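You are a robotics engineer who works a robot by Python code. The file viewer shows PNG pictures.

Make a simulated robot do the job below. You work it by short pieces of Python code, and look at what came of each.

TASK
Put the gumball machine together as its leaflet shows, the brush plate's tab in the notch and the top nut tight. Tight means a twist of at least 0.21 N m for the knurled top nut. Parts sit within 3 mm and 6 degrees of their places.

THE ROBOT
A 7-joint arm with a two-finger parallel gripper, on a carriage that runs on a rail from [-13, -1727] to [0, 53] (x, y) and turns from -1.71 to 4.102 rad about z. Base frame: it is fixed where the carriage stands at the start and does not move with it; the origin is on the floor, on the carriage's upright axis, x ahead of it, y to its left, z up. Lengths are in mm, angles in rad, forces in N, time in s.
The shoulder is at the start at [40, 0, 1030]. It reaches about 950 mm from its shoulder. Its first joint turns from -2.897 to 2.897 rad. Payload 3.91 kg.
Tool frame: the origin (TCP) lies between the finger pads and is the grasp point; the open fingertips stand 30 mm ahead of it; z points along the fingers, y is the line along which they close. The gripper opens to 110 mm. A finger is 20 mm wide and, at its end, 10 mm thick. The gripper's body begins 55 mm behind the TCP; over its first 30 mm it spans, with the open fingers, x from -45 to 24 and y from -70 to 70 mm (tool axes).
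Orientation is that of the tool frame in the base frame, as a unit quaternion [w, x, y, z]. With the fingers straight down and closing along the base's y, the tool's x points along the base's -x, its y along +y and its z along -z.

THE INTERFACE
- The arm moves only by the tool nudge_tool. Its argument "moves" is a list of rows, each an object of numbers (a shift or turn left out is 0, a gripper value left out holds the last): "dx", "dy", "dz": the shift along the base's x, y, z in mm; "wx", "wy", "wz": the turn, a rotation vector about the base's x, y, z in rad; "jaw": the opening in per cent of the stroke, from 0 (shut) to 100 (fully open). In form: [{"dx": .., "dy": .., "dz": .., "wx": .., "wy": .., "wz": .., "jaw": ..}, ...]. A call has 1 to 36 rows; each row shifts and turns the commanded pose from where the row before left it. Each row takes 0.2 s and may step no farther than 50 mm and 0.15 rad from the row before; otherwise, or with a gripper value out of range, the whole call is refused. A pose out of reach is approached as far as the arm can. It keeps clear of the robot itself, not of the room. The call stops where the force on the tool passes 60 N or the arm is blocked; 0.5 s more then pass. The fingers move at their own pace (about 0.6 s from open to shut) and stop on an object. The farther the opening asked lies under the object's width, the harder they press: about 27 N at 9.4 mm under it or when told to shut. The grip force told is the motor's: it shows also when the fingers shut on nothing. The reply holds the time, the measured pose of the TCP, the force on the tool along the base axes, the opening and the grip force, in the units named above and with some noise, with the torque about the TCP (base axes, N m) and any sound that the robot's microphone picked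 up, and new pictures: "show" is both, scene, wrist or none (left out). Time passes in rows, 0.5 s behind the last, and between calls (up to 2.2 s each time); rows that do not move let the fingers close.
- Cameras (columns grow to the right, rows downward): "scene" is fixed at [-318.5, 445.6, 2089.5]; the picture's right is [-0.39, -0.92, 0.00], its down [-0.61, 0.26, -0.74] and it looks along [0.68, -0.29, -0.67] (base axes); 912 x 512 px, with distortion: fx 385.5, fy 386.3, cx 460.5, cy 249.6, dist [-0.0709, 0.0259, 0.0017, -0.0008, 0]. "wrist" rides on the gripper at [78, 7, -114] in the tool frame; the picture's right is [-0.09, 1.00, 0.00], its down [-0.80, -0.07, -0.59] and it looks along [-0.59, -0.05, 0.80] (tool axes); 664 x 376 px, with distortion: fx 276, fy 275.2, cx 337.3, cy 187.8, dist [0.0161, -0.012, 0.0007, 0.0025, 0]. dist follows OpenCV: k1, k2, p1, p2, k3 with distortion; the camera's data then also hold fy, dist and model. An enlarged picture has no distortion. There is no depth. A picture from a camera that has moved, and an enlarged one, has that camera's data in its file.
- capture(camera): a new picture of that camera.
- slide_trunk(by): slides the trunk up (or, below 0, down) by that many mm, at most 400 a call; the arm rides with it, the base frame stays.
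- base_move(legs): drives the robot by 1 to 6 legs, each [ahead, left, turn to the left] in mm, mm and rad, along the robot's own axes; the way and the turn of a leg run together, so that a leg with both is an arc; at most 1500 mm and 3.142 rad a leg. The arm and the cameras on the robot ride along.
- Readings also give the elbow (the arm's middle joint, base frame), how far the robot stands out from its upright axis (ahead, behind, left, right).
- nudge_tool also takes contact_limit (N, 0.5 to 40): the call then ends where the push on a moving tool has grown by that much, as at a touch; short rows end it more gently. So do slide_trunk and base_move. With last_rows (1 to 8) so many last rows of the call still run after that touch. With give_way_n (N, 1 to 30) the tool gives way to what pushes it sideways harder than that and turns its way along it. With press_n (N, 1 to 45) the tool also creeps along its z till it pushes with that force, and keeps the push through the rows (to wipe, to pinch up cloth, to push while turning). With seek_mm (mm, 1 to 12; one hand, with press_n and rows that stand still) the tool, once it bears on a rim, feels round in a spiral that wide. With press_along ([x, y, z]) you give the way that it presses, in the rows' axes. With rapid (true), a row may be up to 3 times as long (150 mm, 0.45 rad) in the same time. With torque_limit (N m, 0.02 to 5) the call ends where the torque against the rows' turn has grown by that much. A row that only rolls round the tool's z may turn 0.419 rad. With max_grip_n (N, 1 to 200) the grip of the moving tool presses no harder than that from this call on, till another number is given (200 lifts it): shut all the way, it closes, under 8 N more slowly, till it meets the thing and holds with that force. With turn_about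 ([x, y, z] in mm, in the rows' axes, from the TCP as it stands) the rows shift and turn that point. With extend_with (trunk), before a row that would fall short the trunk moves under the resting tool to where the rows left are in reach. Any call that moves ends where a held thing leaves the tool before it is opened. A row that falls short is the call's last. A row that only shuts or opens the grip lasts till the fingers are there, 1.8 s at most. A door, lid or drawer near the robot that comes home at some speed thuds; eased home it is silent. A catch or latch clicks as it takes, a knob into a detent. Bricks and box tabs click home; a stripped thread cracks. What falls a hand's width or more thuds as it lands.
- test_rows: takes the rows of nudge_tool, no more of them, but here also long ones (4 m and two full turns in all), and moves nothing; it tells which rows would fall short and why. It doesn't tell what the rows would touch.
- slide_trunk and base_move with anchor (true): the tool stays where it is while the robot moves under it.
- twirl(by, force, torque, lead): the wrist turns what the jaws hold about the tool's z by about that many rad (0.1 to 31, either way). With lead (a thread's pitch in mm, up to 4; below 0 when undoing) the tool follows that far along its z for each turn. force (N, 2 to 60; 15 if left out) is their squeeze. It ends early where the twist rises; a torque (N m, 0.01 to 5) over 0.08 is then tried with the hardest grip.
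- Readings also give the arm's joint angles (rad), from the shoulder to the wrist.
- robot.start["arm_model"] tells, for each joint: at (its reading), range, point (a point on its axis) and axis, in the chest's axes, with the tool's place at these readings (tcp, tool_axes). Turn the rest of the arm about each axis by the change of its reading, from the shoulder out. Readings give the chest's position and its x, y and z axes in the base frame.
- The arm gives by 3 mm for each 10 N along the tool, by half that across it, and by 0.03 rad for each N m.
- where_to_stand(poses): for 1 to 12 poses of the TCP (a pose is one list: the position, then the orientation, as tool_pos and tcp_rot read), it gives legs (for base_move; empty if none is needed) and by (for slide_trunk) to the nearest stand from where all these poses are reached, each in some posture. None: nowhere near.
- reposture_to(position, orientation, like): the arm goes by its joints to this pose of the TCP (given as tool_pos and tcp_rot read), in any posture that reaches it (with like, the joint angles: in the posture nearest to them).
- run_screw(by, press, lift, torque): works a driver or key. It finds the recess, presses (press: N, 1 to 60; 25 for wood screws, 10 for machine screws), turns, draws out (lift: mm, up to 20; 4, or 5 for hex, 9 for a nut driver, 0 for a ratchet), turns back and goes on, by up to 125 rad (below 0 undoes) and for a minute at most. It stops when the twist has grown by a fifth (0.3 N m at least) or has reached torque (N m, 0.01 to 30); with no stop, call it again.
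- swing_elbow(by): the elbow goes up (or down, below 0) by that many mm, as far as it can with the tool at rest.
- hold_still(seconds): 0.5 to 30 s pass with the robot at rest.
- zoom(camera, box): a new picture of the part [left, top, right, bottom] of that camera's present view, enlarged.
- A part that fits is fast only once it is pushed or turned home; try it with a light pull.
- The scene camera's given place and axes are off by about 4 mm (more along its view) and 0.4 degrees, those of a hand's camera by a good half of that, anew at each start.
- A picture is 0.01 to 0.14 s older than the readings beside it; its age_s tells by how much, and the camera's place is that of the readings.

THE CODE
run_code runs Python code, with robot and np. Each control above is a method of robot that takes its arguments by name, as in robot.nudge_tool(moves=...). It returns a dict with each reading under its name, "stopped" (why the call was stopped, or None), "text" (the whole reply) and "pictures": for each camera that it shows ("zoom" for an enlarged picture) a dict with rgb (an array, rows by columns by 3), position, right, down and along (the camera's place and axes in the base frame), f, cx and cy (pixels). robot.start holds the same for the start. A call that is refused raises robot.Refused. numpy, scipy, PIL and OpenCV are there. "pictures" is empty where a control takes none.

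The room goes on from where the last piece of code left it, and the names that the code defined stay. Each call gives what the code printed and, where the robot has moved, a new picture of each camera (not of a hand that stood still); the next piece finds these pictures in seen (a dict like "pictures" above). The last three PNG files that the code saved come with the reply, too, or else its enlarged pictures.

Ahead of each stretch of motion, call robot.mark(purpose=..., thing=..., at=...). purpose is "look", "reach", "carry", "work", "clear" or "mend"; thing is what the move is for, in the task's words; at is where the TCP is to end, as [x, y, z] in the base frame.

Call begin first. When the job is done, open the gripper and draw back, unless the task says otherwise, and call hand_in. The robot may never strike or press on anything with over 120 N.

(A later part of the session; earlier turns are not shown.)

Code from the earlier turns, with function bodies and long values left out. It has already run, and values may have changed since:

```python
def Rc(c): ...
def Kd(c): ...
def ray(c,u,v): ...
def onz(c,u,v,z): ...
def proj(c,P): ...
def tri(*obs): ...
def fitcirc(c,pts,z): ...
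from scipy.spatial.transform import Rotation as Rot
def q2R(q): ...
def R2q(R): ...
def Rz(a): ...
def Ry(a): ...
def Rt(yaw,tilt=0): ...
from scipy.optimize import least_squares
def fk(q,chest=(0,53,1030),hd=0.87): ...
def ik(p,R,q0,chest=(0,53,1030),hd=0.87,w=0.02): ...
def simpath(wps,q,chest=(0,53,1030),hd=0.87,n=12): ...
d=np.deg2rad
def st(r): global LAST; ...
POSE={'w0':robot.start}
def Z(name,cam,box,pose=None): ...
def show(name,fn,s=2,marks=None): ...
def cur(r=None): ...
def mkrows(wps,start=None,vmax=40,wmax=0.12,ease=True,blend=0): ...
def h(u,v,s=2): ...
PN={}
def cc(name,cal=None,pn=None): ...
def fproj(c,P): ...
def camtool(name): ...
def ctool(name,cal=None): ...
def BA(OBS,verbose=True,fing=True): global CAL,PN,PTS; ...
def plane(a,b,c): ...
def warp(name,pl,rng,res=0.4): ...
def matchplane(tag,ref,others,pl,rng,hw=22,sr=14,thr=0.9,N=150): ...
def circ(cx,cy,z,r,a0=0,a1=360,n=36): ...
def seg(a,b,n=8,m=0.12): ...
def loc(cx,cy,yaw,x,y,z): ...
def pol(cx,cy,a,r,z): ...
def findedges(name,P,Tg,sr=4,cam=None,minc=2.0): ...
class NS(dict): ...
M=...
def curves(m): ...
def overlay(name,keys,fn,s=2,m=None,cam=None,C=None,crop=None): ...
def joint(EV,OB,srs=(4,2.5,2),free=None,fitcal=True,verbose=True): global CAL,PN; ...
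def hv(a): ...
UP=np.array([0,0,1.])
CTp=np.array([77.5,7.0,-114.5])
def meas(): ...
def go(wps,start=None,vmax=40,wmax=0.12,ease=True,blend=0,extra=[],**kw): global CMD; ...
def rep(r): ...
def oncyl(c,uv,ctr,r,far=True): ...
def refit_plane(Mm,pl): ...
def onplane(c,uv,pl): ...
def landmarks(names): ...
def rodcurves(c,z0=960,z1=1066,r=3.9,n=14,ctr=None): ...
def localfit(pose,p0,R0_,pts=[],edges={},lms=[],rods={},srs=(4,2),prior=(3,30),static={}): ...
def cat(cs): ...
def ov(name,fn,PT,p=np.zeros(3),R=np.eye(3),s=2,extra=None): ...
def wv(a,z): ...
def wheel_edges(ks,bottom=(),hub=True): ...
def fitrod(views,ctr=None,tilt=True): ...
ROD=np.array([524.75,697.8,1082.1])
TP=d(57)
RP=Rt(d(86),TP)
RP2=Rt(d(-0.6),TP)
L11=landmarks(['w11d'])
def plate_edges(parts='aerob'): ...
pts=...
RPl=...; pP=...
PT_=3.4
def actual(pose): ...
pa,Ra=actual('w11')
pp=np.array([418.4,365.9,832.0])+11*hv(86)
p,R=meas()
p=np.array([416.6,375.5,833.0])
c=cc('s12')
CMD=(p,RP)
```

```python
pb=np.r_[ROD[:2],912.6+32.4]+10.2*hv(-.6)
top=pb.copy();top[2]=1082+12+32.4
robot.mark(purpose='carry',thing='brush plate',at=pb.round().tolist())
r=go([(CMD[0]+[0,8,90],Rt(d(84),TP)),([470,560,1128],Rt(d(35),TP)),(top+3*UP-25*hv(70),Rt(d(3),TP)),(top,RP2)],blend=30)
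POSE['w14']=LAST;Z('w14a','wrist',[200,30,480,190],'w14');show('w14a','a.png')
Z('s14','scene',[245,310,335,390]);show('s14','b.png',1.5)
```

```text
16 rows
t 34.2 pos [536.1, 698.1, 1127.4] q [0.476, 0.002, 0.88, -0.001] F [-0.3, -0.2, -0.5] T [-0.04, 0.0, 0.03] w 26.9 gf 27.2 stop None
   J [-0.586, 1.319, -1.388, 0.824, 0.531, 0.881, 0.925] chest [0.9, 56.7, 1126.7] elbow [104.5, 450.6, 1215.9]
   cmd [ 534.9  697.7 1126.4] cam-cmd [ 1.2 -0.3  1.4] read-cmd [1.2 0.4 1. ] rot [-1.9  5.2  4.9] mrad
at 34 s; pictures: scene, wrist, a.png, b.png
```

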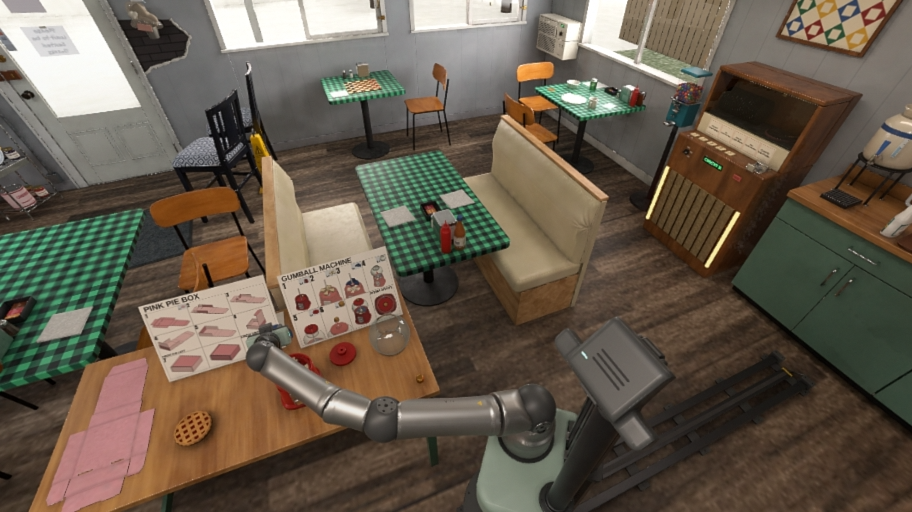

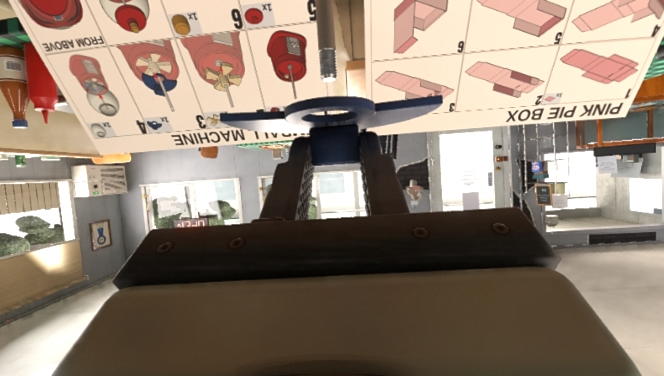

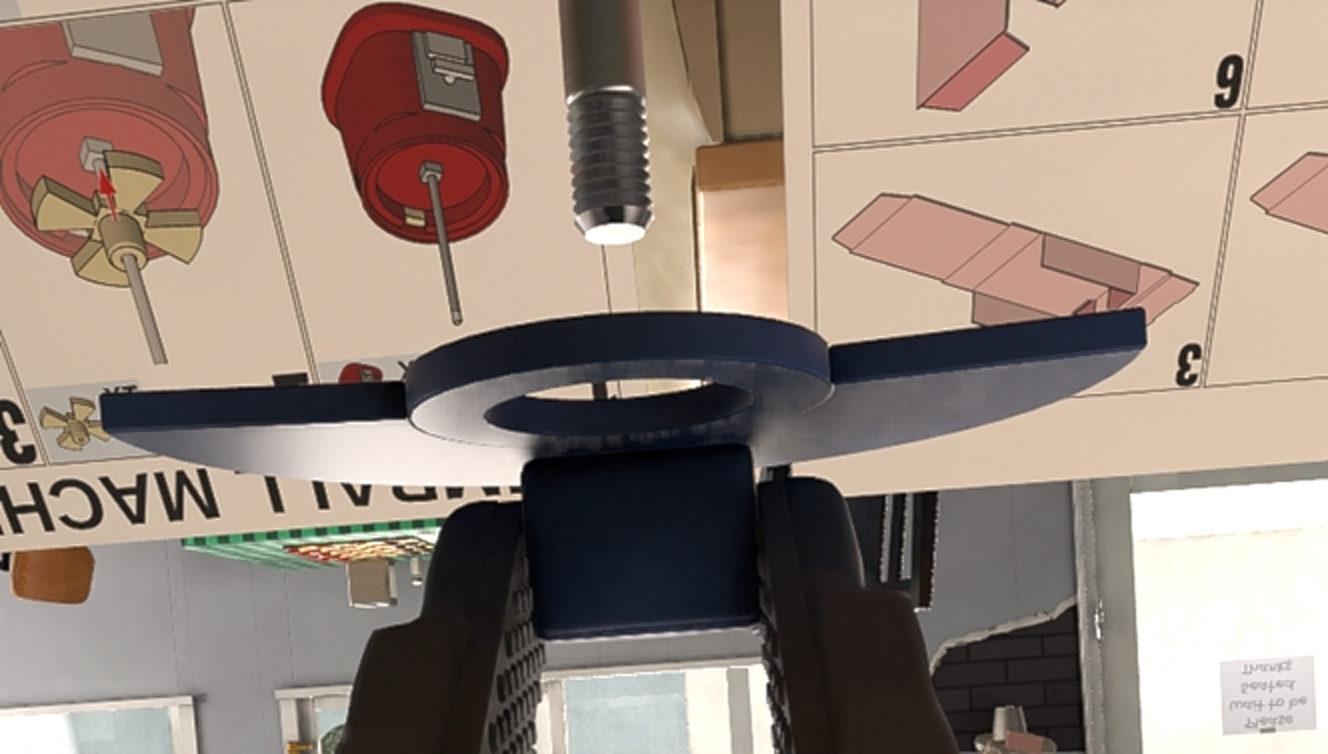

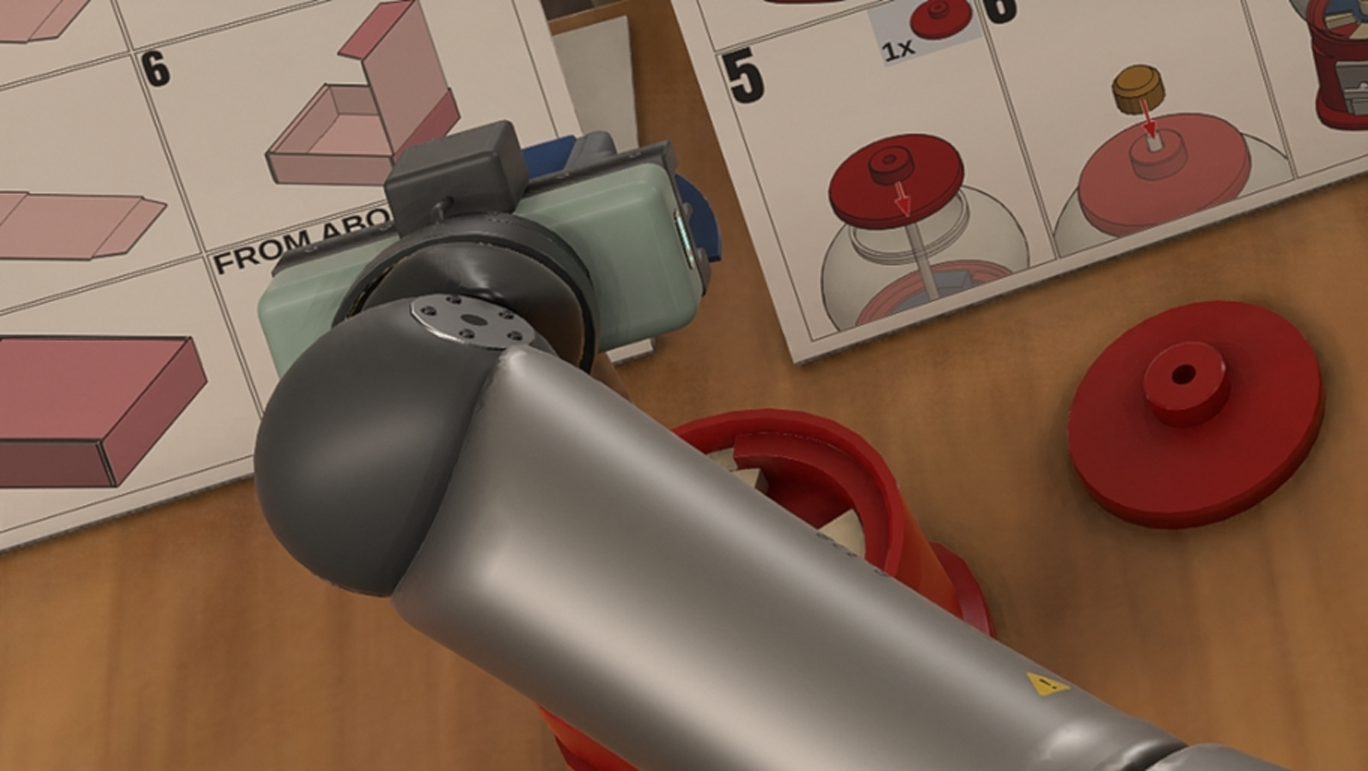

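```python
Z('w14b','wrist',[30,0,330,150],'w14');Z('w14c','wrist',[360,0,664,125],'w14');Z('w14d','wrist',[270,0,390,90],'w14')
L14=landmarks(['w14b','w14c'])
pts=[('w14a',pol(0,0,-100,49.9,PT_),h(102,430),1),('w14a',pol(0,0,100,49.9,PT_),h(1146,344),1),('w14a',pol(0,0,-100,49.9,0),h(101,395),1),('w14a',pol(0,0,100,49.9,0),h(1144,308),1)]
pP2,RPl2=localfit('w14',ROD+13*UP,Rz(d(-.6)),pts,{'w14a':plate_edges('aerou'),'s14':circ(0,0,PT_,49.9,-85,-58,8)},L14,{'w14d':(1048,1066)},prior=(3,15))
print(pP2-ROD);pa,Ra=actual('w14');print(pa,'plate in tool',Ra.T@(pP2-pa))
ov('w14a','a.png',plate_edges('aeroubt'),pP2,RPl2,extra=circ(*ROD,2.8,n=12)[0]);show('w14d','b.png')
```

```text
w14b 0
w14c 49
w14b 54
w14c 0
PN [ 1.   0.5 -0.3  0.1 -0.1 -2. ] body [527.27, 697.3, 1094.83] sd [0.22, 0.07, 0.28] rotvec deg [-0.04, 0.32, -0.08] med res [0.48, 0.07, 0.64, 0.37, 0.67]
[ 2.5 -0.5 12.7]
[ 537.1  697.6 1127.5] plate in tool [32.7 -0.3  9.7]
at 34 s; pictures: a.png, b.png
```

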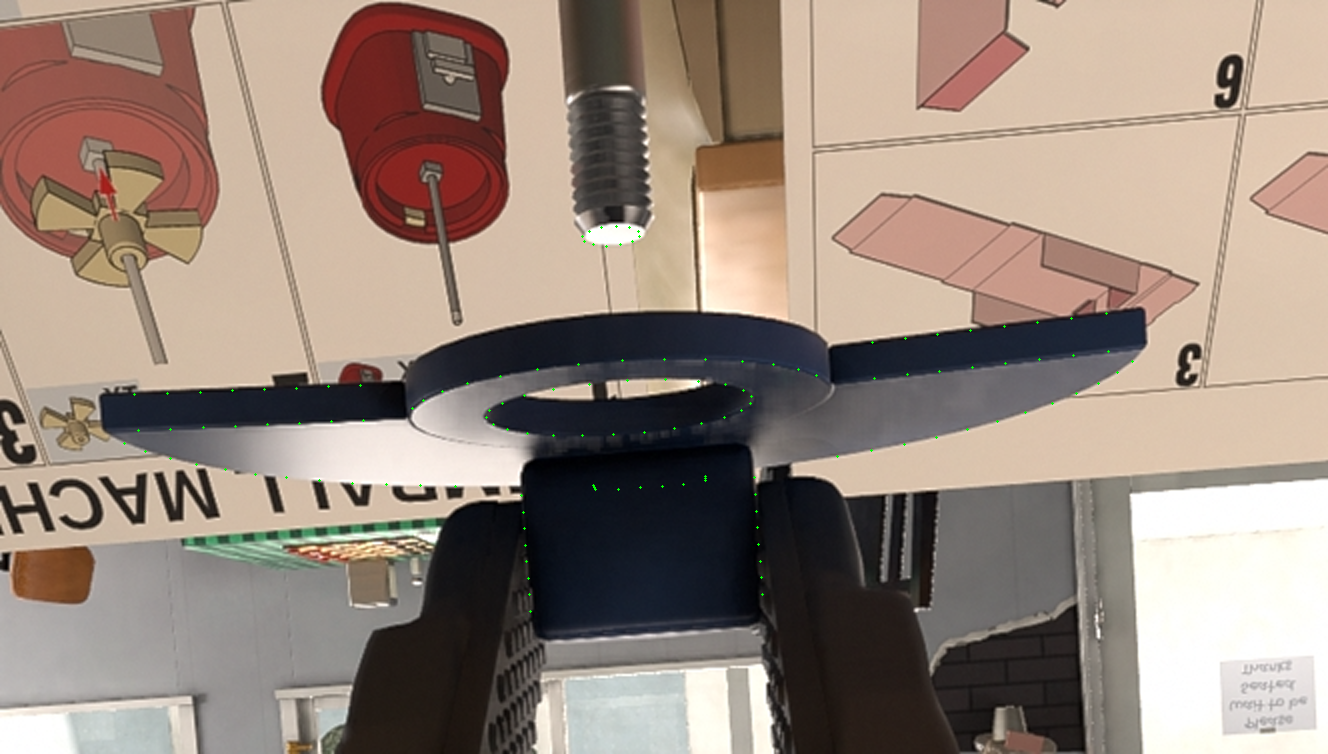

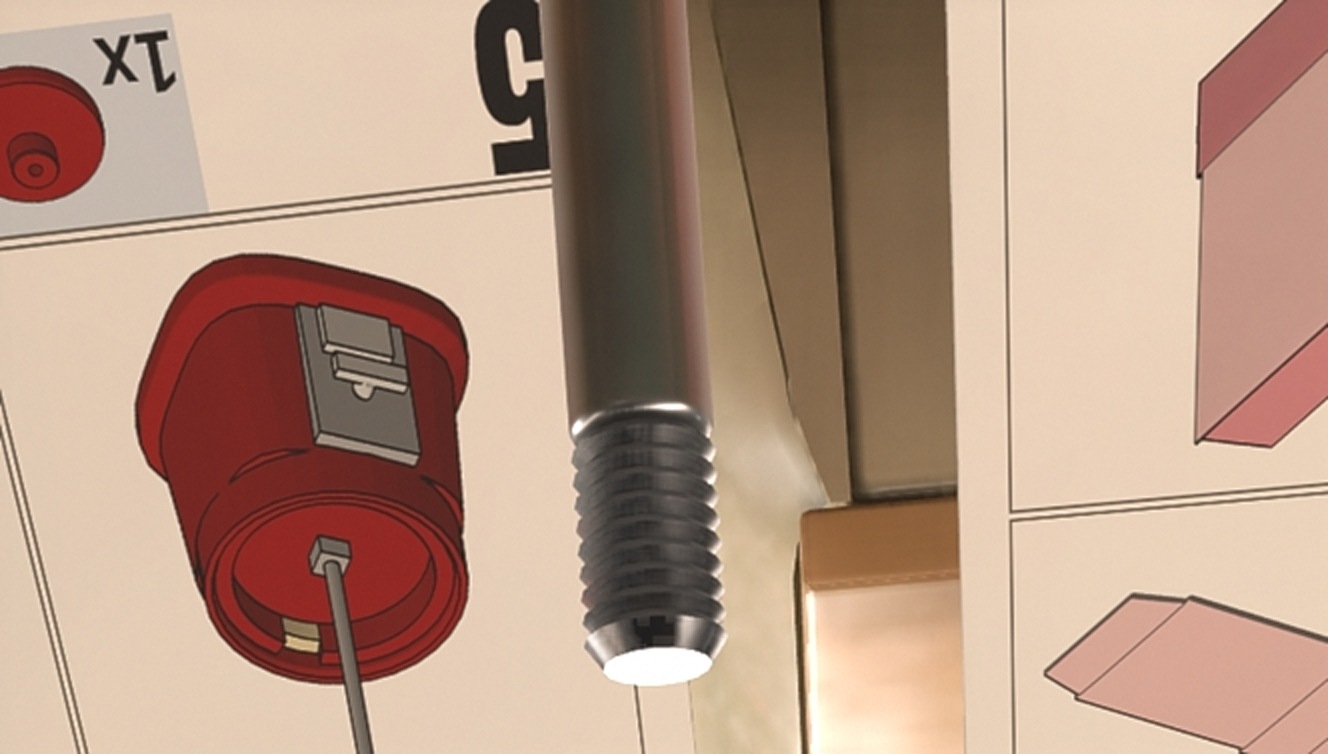

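```python
Rfix=Rot.from_rotvec([0,-0.004,-0.007]).as_matrix()@RP2
r=go([(CMD[0]+[-1.6,0.4,-40],Rfix),(CMD[0]+[-1.6,0.4,-151],Rfix)],vmax=24)
POSE['w15']=LAST;Z('w15a','wrist',[170,20,510,215],'w15');show('w15a','a.png')
Z('s15','scene',[258,335,338,405]);show('s15','b.png',1.5)
```

```text
8 rows
t 36.3 pos [532.4, 698.8, 977.2] q [0.479, 0.006, 0.878, -0.005] F [1.2, 0.1, -0.3] T [0.02, -0.01, -0.01] w 26.9 gf 26.7 stop None
   J [-0.623, 1.552, -1.381, 0.897, 0.595, 0.73, 1.066] chest [0.1, 56.5, 1131.0] elbow [88.0, 463.0, 1132.6]
   cmd [533.3 698.1 975.4] cam-cmd [-0.3 -0.3  0.7] read-cmd [-0.9  0.7  1.8] rot [-4.1  1.3  0.9] mrad
at 36 s; pictures: scene, wrist, a.png, b.png
```

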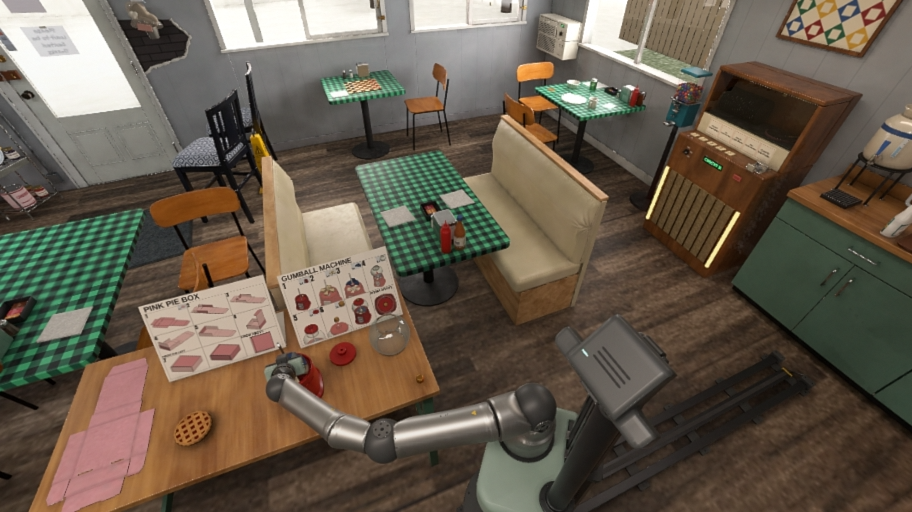

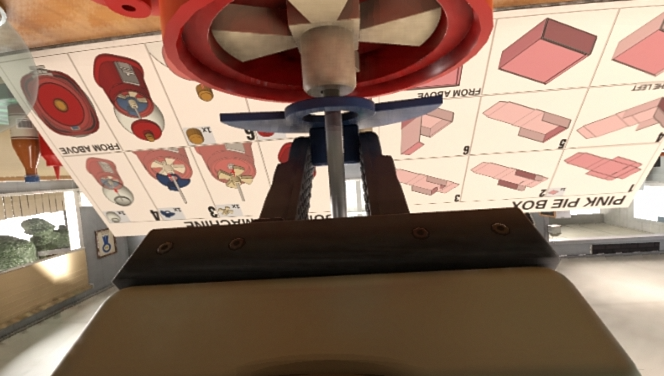

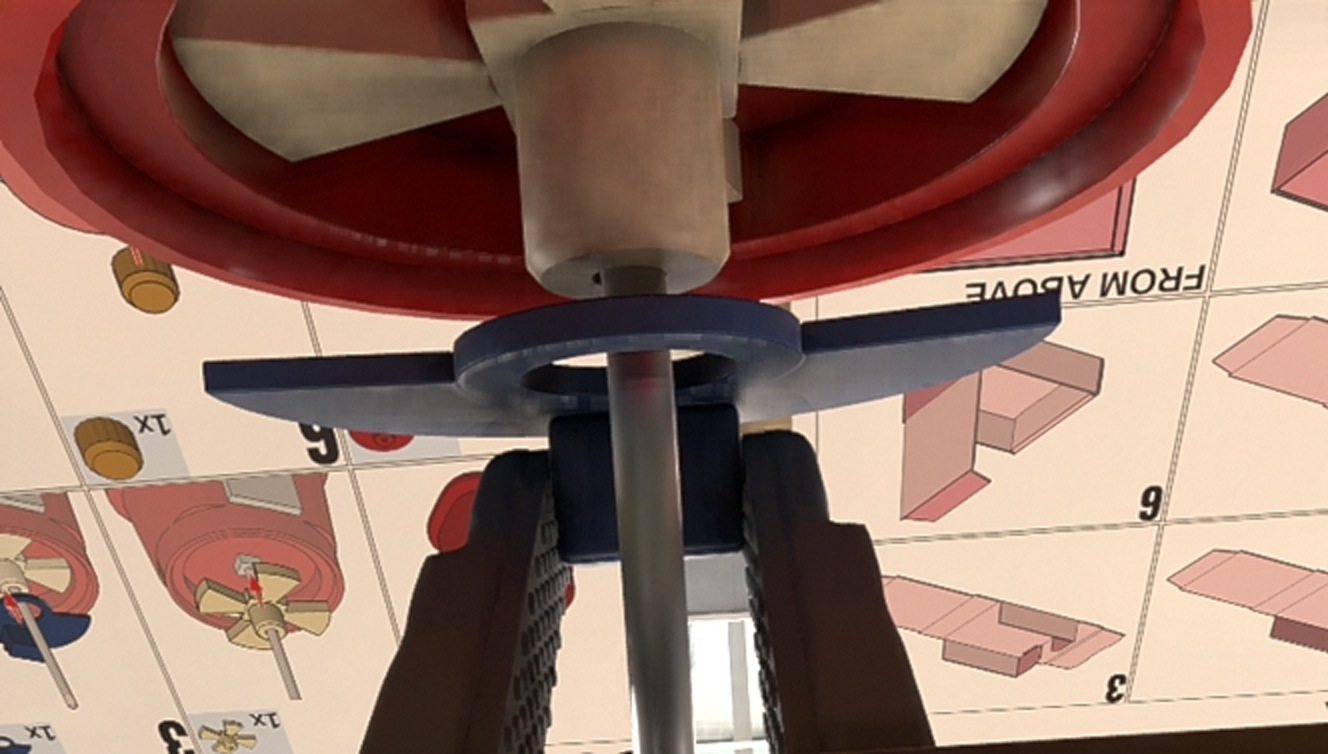

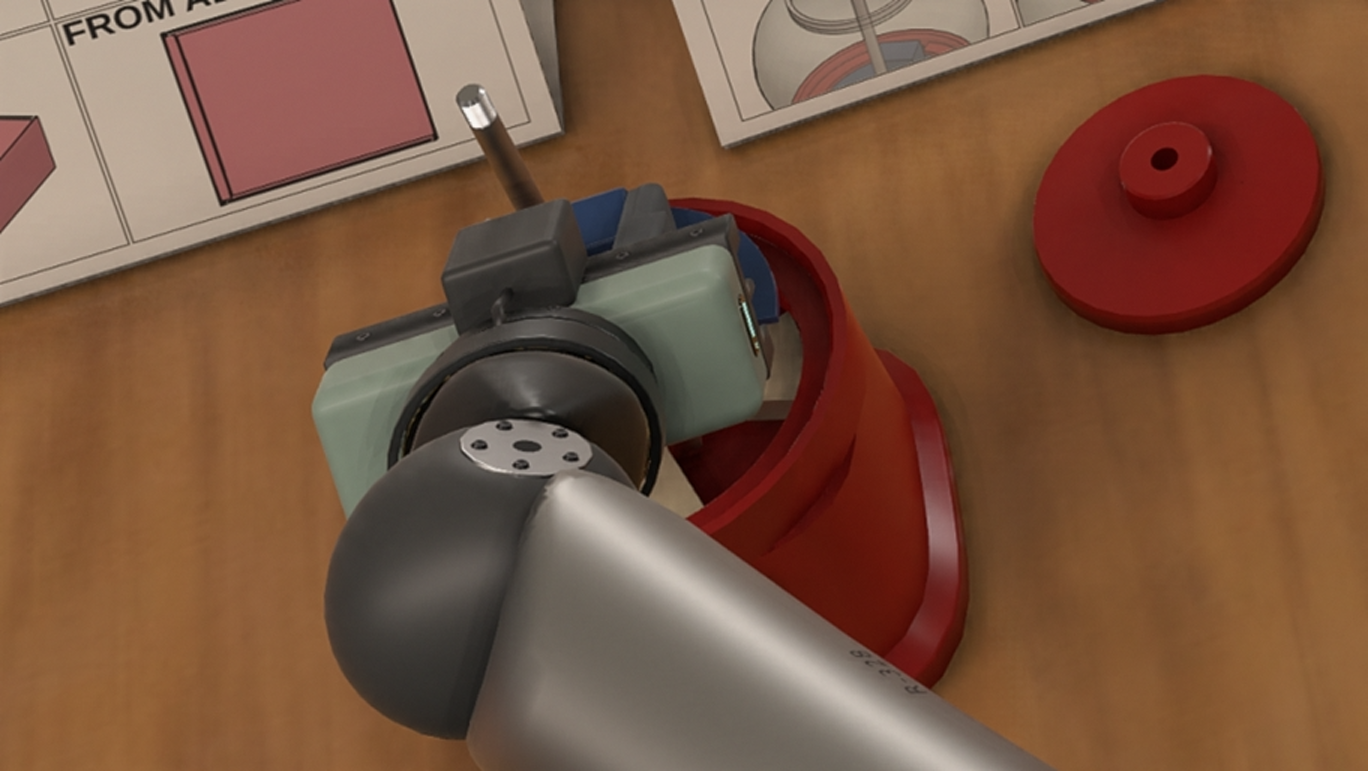

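```python
Z('w15b','wrist',[20,60,300,225],'w15');Z('w15c','wrist',[390,10,664,200],'w15');Z('w15d','wrist',[150,0,500,130],'w15')
L15=landmarks(['w15b','w15c'])
pts=[('w15a',pol(0,0,-100,49.9,PT_),h(205,391),1),('w15a',pol(0,0,100,49.9,PT_),h(1061,320),1),('w15a',pol(0,0,-100,49.9,0),h(203,362),1),('w15a',pol(0,0,100,49.9,0),h(1059,290),1)]
stat=cat([circ(M.bx,M.by,M.bz,M.bro,20,110,14),circ(M.bx,M.by,M.bz,M.bro,-110,-20,14),circ(M.bx,M.by,M.blz,M.blr,50,120,10),circ(M.bx,M.by,M.blz,M.blr,-120,-50,10)])
pP3,RPl3=localfit('w15',np.r_[ROD[:2],944],Rz(d(-.6)),pts,{'w15a':plate_edges('aeou'),'s15':circ(0,0,PT_,49.9,-95,-62,8)},L15,{'w15a':(965,990)},prior=(3,15),static={'w15d':stat})
print(pP3-ROD);pa,Ra=actual('w15');print(pa,'plate in tool',Ra.T@(pP3-pa))
c=cc('w15a');print('hub sides',[onz(c,*h(*uv),933) for uv in[(526,255),(730,240)]])
ov('w15d','a.png',plate_edges('aeroubt'),pP3,RPl3,extra=np.vstack([stat[0],circ(*ROD[:2],936.8,11.1,n=24)[0]]))
```

```text
w15b 0
w15c 44
w15b 38
w15c 0
PN [ 0.3 -1.1  1.8 -0.6  2.3  1.8] body [523.81, 696.63, 944.9] sd [0.26, 0.1, 0.07] rotvec deg [-0.21, 0.03, -0.52] med res [0.58, 0.15, 0.46, 0.75, 0.39, 0.57]
[  -0.9   -1.2 -137.2]
[533.5 697.  977.7] plate in tool [32.7 -0.3  9.7]
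hub sides [array([524.1, 685. , 933. ]), array([525.2, 710. , 933. ])]
at 36 s; pictures: a.png
```

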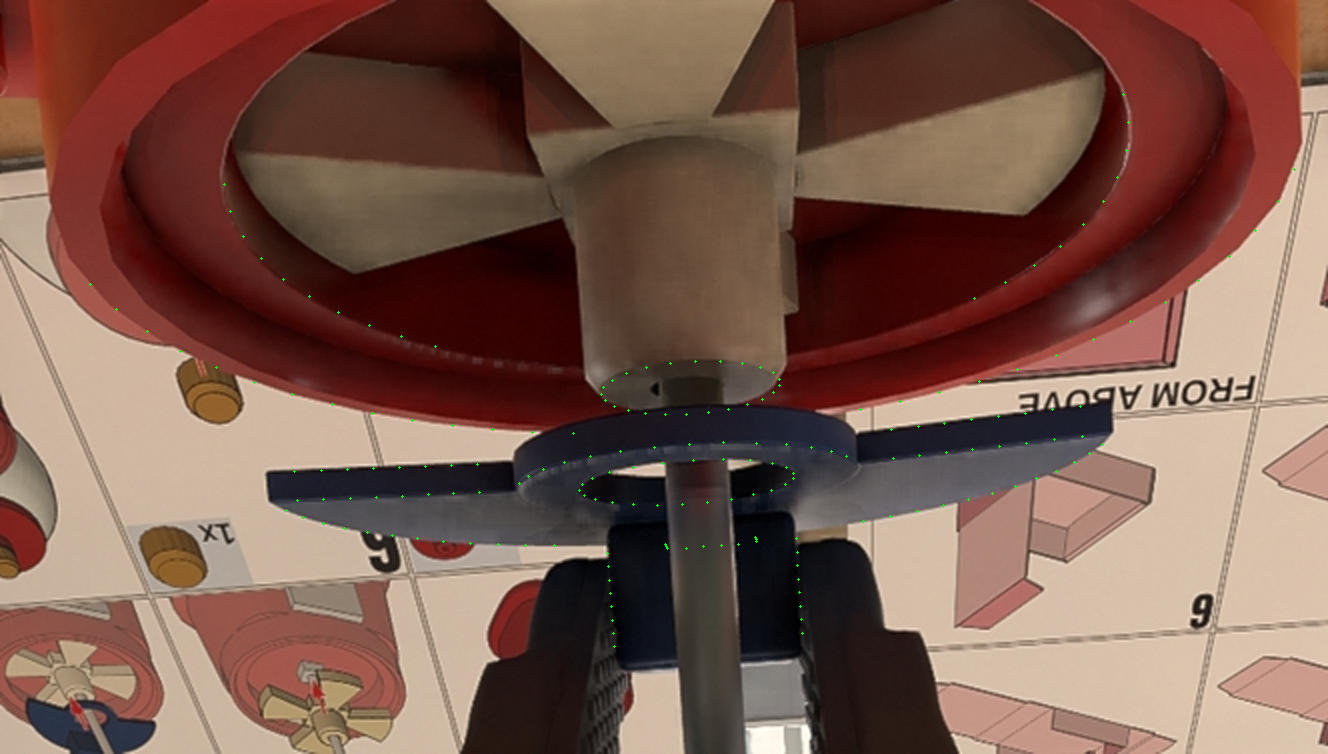

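```python
CMD=(pa,Rfix);Rfix2=Rot.from_rotvec([0.003,0,-0.001]).as_matrix()@Rfix
r=go([(pa+[0.8,0.9,-4],Rfix2),(pa+[0.8,0.9,-35],Rfix2)],vmax=3,ease=False,contact_limit=3.5)
POSE['w16']=LAST;Z('w16a','wrist',[140,40,530,240],'w16');show('w16a','a.png')
Z('s16','scene',[258,335,338,405]);show('s16','b.png',1.5)
```

```text
12 rows
t 39.4 pos [536.3, 700.2, 944.3] q [0.48, 0.007, 0.877, -0.002] F [0.9, 0.2, 0.1] T [-0.03, 0.03, 0.0] w 26.9 gf 26.9 stop stopped in row 12: the force on the tool changed by as much as was asked; the commanded pose now lies on the row's line, as far along as the tool got
   J [-0.602, 1.604, -1.377, 0.853, 0.592, 0.717, 1.126] chest [0.1, 56.5, 1130.8] elbow [99.2, 462.0, 1110.6]
   cmd [534.3 697.9 942.7] cam-cmd [2.1 2.1 2. ] read-cmd [2.  2.3 1.6] rot [ 0.7 -2.   3.6] mrad
   TEXT ["stopped in row 12: the force on the tool changed by as much as was asked; the commanded pose now lies on the row's line, as far along as the tool got"]
at 39 s; pictures: scene, wrist, a.png, b.png
```

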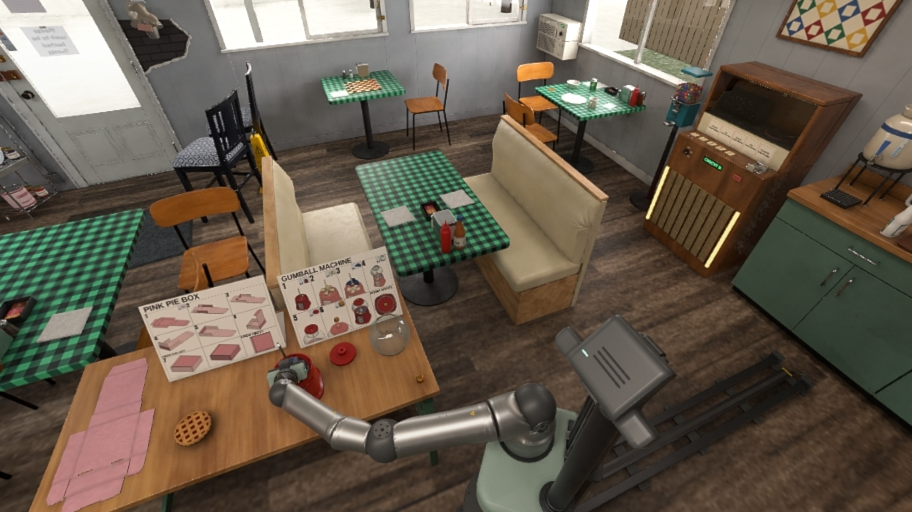

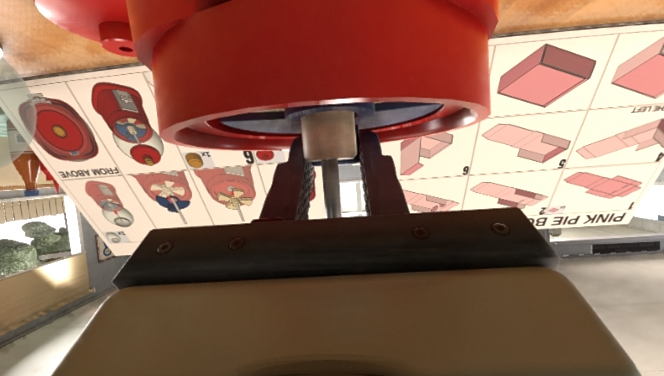

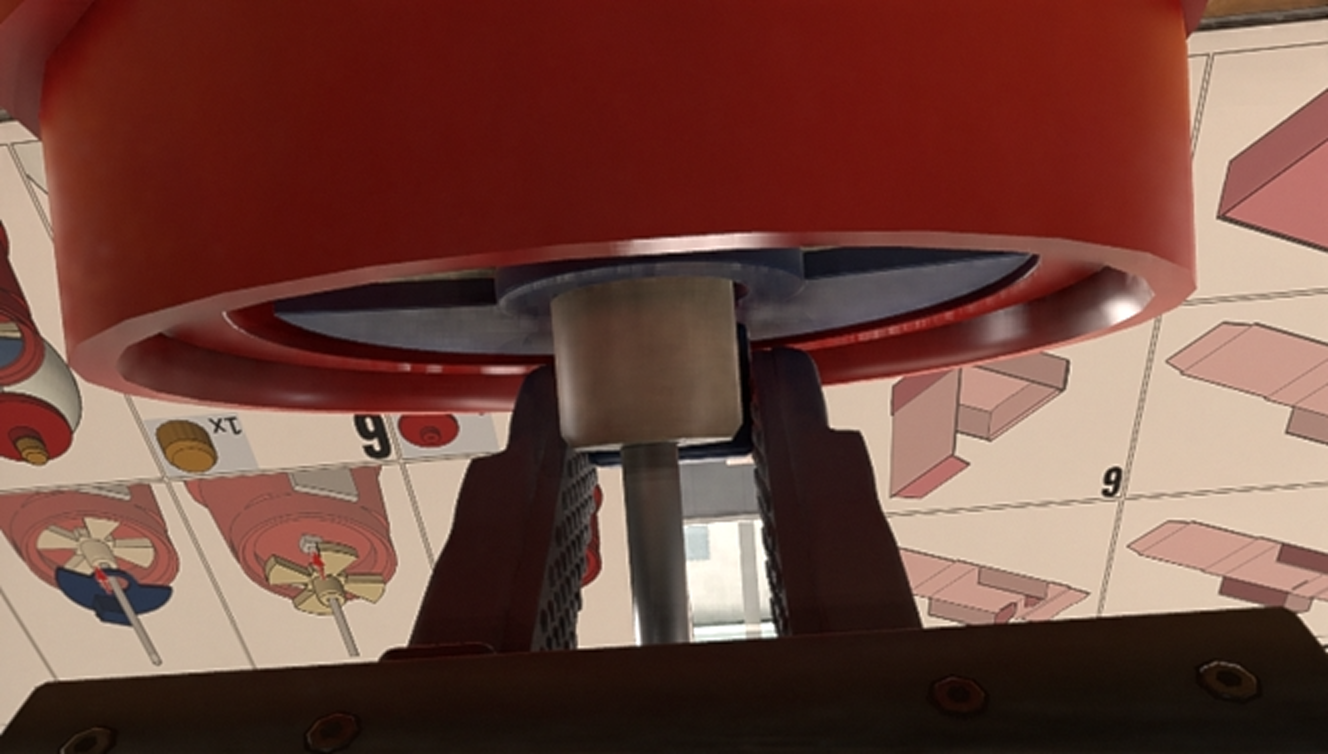

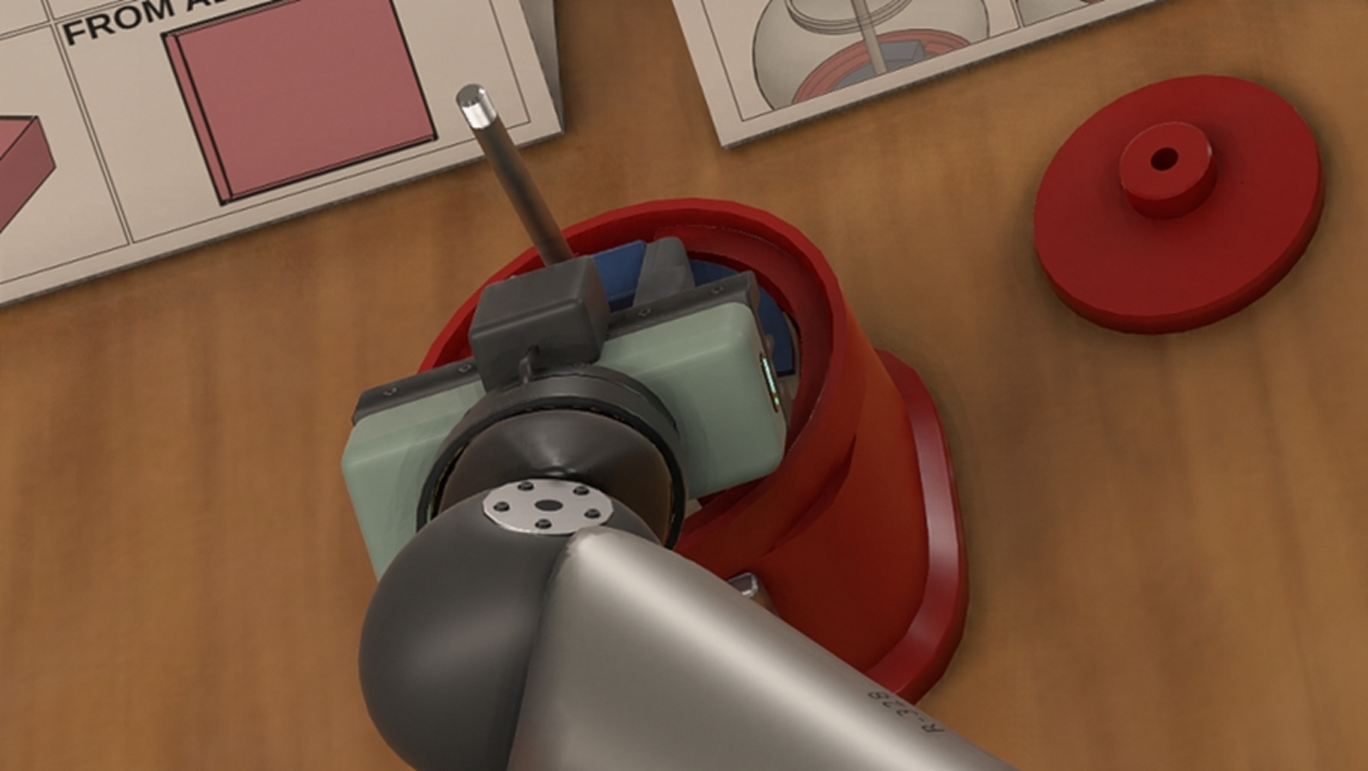

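```python
def fitcircle3(obs,x0,fixr=None):
    def f(x):
        r=[]
        for n,uv in obs:
            P=fproj(cc(n),circ(x[0],x[1],x[2],x[3],n=1440)[0]);dd=np.linalg.norm(P-uv,axis=1);i=dd.argmin();t=P[(i+1)%1440]-P[i-1];t/=np.linalg.norm(t)
            r.append((np.array(uv)-P[i])@np.array([-t[1],t[0]]))
        if fixr: r.append((x[3]-fixr)*100)
        return np.array(r)
    s=least_squares(f,x0,loss='soft_l1',diff_step=1e-5);print(np.round(s.x,2).tolist(),np.round(s.fun,1));return s.x
ob=[('w1c',h(*p)) for p in[(284,468),(610,695),(735,610),(385,369),(350,588),(480,668),(560,412),(680,505),(690,680)]]+[('zg',p) for p in[(482,125),(597,31),(688,100),(580,197),(520,56),(655,45),(660,165),(505,174)]]+[('w3d',h(*p)) for p in[(300,657),(560,620),(100,688)]]
gt=fitcircle3(ob,[591,347.5,927,45.3])
GX,GY,GZ,GR=gt
c=cc('w3d');ctr=gt[:2]
for uv in [(732,404),(731,470),(722,572),(800,370),(1000,262),(1200,85)]:
    o,w=ray(c,*h(*uv));t=((ctr-o[:2])@w[:2])/(w[:2]@w[:2]);P=o+t*w;print(uv,'r',round(np.linalg.norm(P[:2]-ctr),1),'z',round(P[2],1))
sil=[('zg',(427,215)),('zg',(776,185)),('zg',(450,130)),('zg',(740,90)),('w1c',h(272,320)),('w1c',h(620,69)),('w1c',h(400,125)),('w3c',h(376,430)),('w3c',h(340,300)),('w3c',h(320,555)),('w11b',h(433,350)),('w11b',h(390,248))]
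def f(x):
    r=[]
    for n,uv in sil:
        o,w=ray(cc(n),*uv);v=np.r_[ctr,x[0]]-o;r.append(np.linalg.norm(v-(v@w)*w)-x[1])
    return r
s=least_squares(f,[860,75]);print('sphere',s.x,s.fun)
C=circ(GX,GY,GZ,GR,n=48);ex=np.vstack([circ(GX,GY,GZ-6,GR,n=48)[0],circ(GX,GY,806,60.5,n=48)[0],circ(GX,GY,800,60.5,n=48)[0]])
ov('w1c','a.png',C,extra=ex);ov('w11b','b.png',C,extra=ex);ov('zg','c.png',C,s=1.5,extra=ex)
```

```text
[591.88, 347.68, 927.78, 45.1] [-1.3 -0.7  0.6 -0.4  0.2 -0.8 -3.2 -4.6  1.  -0.6 -0.1  0.5  1.1  0.6  1.   2.8 -0.3  0.6 -3.5  0.4]
(732, 404) r 45.2 z 917.7
(731, 470) r 45.4 z 921.8
(722, 572) r 45.4 z 928.0
(800, 370) r 48.2 z 915.9
(1000, 262) r 57.5 z 909.7
(1200, 85) r 67.3 z 898.5
sphere [859.5  78.1] [ 0.   0.5 -1.1  1.2 -0.6 -0.8  0.7  1.  -0.8 -0.7  0.7 -0.3]
at 39 s; pictures: a.png, b.png, c.png
```

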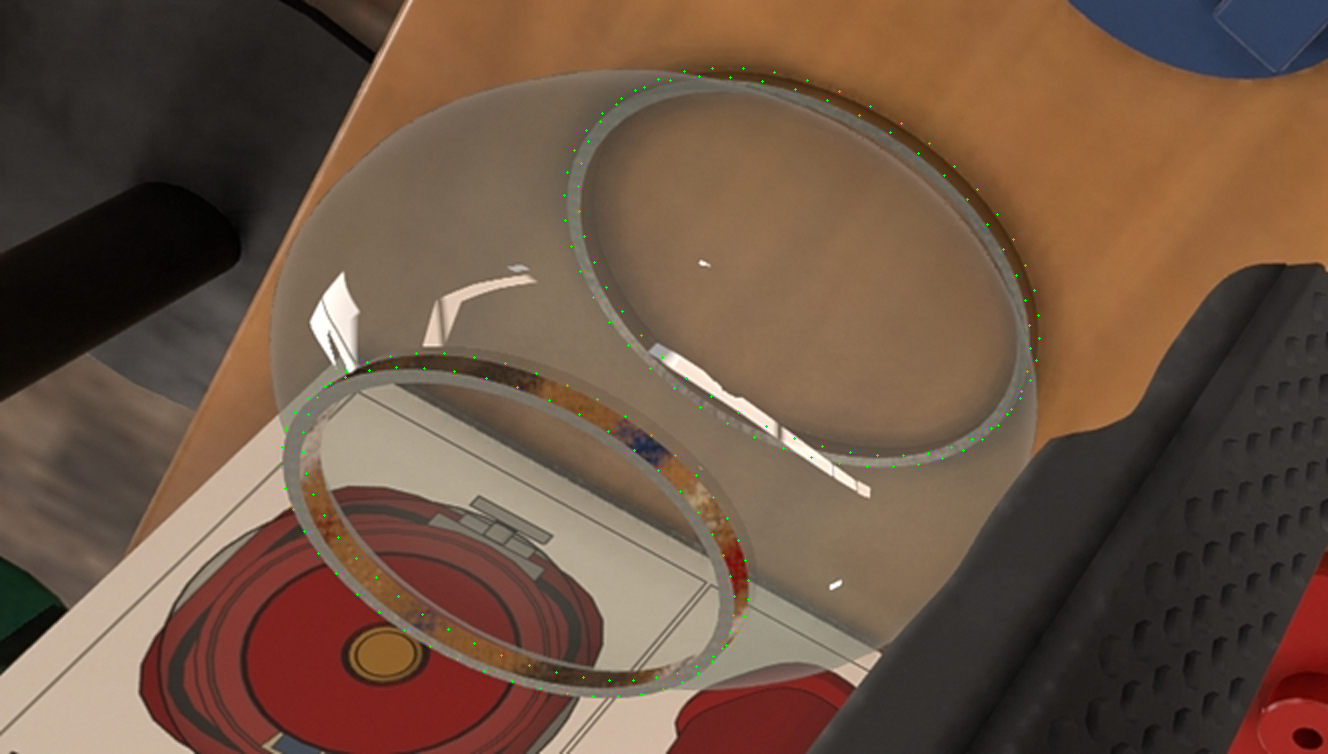

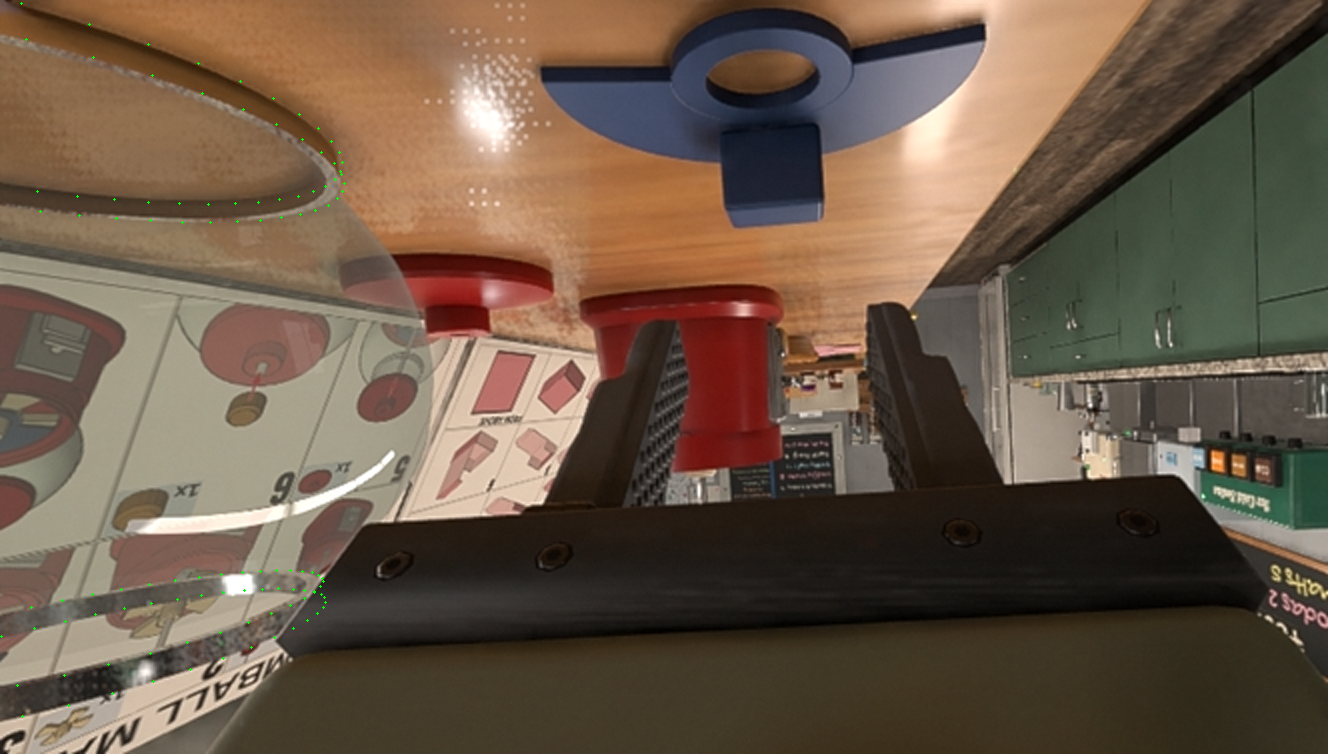

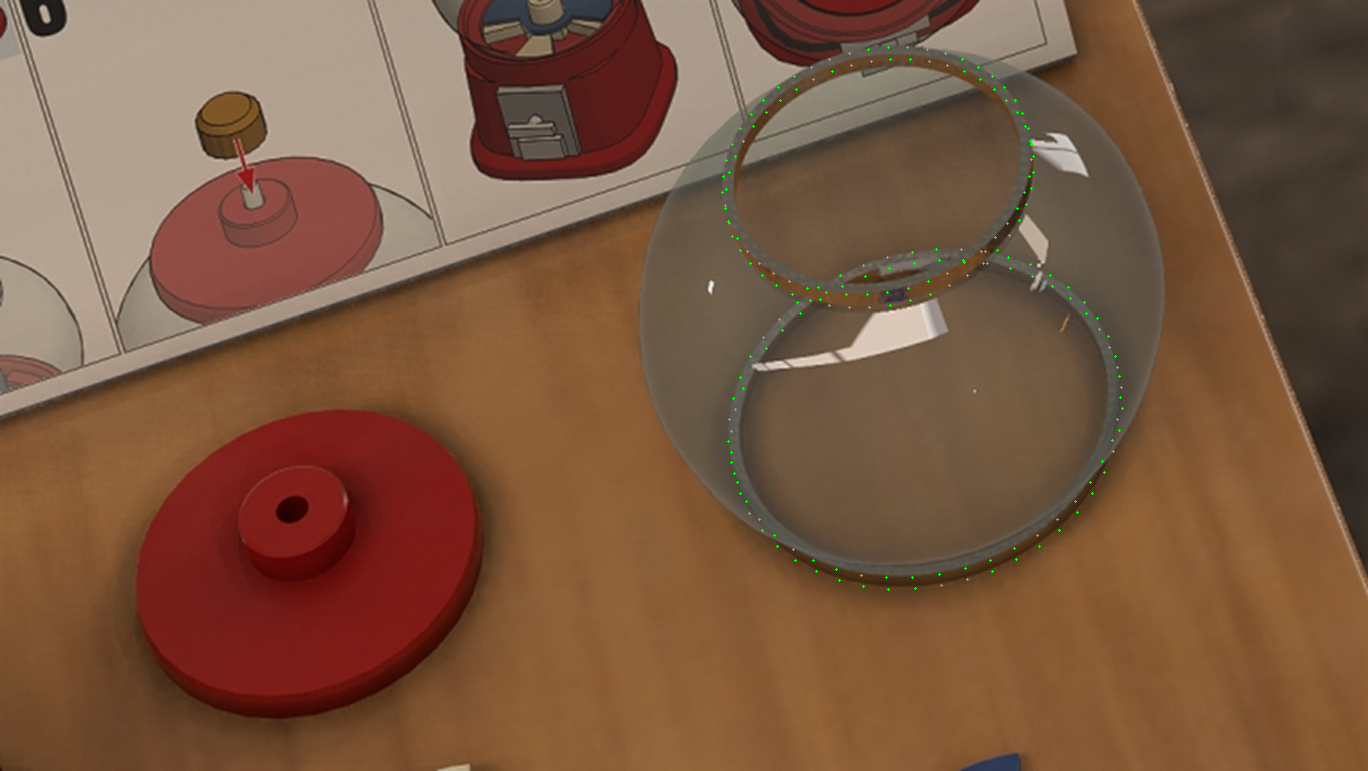

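```python
CMD=(np.array([535.8,699.3,944.5]),Rfix2)
back=CMD[0]-82*Rfix2[:,2]
robot.mark(purpose='clear',thing='brush plate',at=back.round().tolist())
rows=[{'jaw':40}]+mkrows([(back,Rfix2)],CMD,vmax=32,ease=False)
r=st(robot.nudge_tool(moves=rows));CMD=(back,Rfix2);rep(r)
POSE['w17']=LAST;Z('w17a','wrist',[200,0,470,120],'w17')
RG=Rt(d(35),d(45));pgl=np.array([GX,GY,947.5])-14.1*hv(35)
robot.mark(purpose='reach',thing='globe',at=pgl.round().tolist())
r=go([([455,600,1005],Rt(d(10),d(53)),70),(pgl-32*hv(35)+34*UP,RG,110)],blend=30)
POSE['w18']=LAST;Z('w18a','wrist',[190,0,480,165],'w18');ov('w18a','a.png',circ(GX,GY,GZ,GR,n=48),extra=circ(GX,GY,917.7,GR,n=48)[0])
Z('s18','scene',[270,350,325,395]);show('s18','b.png',1.5);show('w17a','c.png')
```

```text
t 40.9 pos [467.0, 701.3, 986.8] q [0.48, 0.007, 0.877, -0.002] F [-0.1, 0.0, -0.2] T [-0.03, -0.02, -0.02] w 43.8 gf 0.0 stop None
   J [-0.803, 1.511, -1.367, 1.093, 0.574, 0.707, 1.082] chest [0.3, 56.6, 1130.8] elbow [23.6, 467.5, 1147.1]
   cmd [466.9 700.4 988.9] cam-cmd [ 0.6 -0.1 -4.4] read-cmd [ 0.1  0.9 -2.1] rot [ 0.4 -0.9  2.6] mrad
12 rows
t 43.7 pos [554.3, 321.2, 983.1] q [0.365, -0.278, 0.881, 0.113] F [-0.6, 0.0, -0.8] T [0.0, -0.02, 0.02] w 109.9 gf 0.0 stop None
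   J [0.478, 0.574, -0.059, 2.093, -0.625, -0.358, 0.428] chest [0.1, 56.7, 1130.8] elbow [244.6, 175.9, 1430.1]
   cmd [554.1 321.2 981.5] cam-cmd [ 0.5 -2.6 -0.3] read-cmd [ 0.2 -0.   1.6] rot [-2.9 -0.1 -0.1] mrad
at 44 s; pictures: scene, wrist, a.png, b.png, c.png
```

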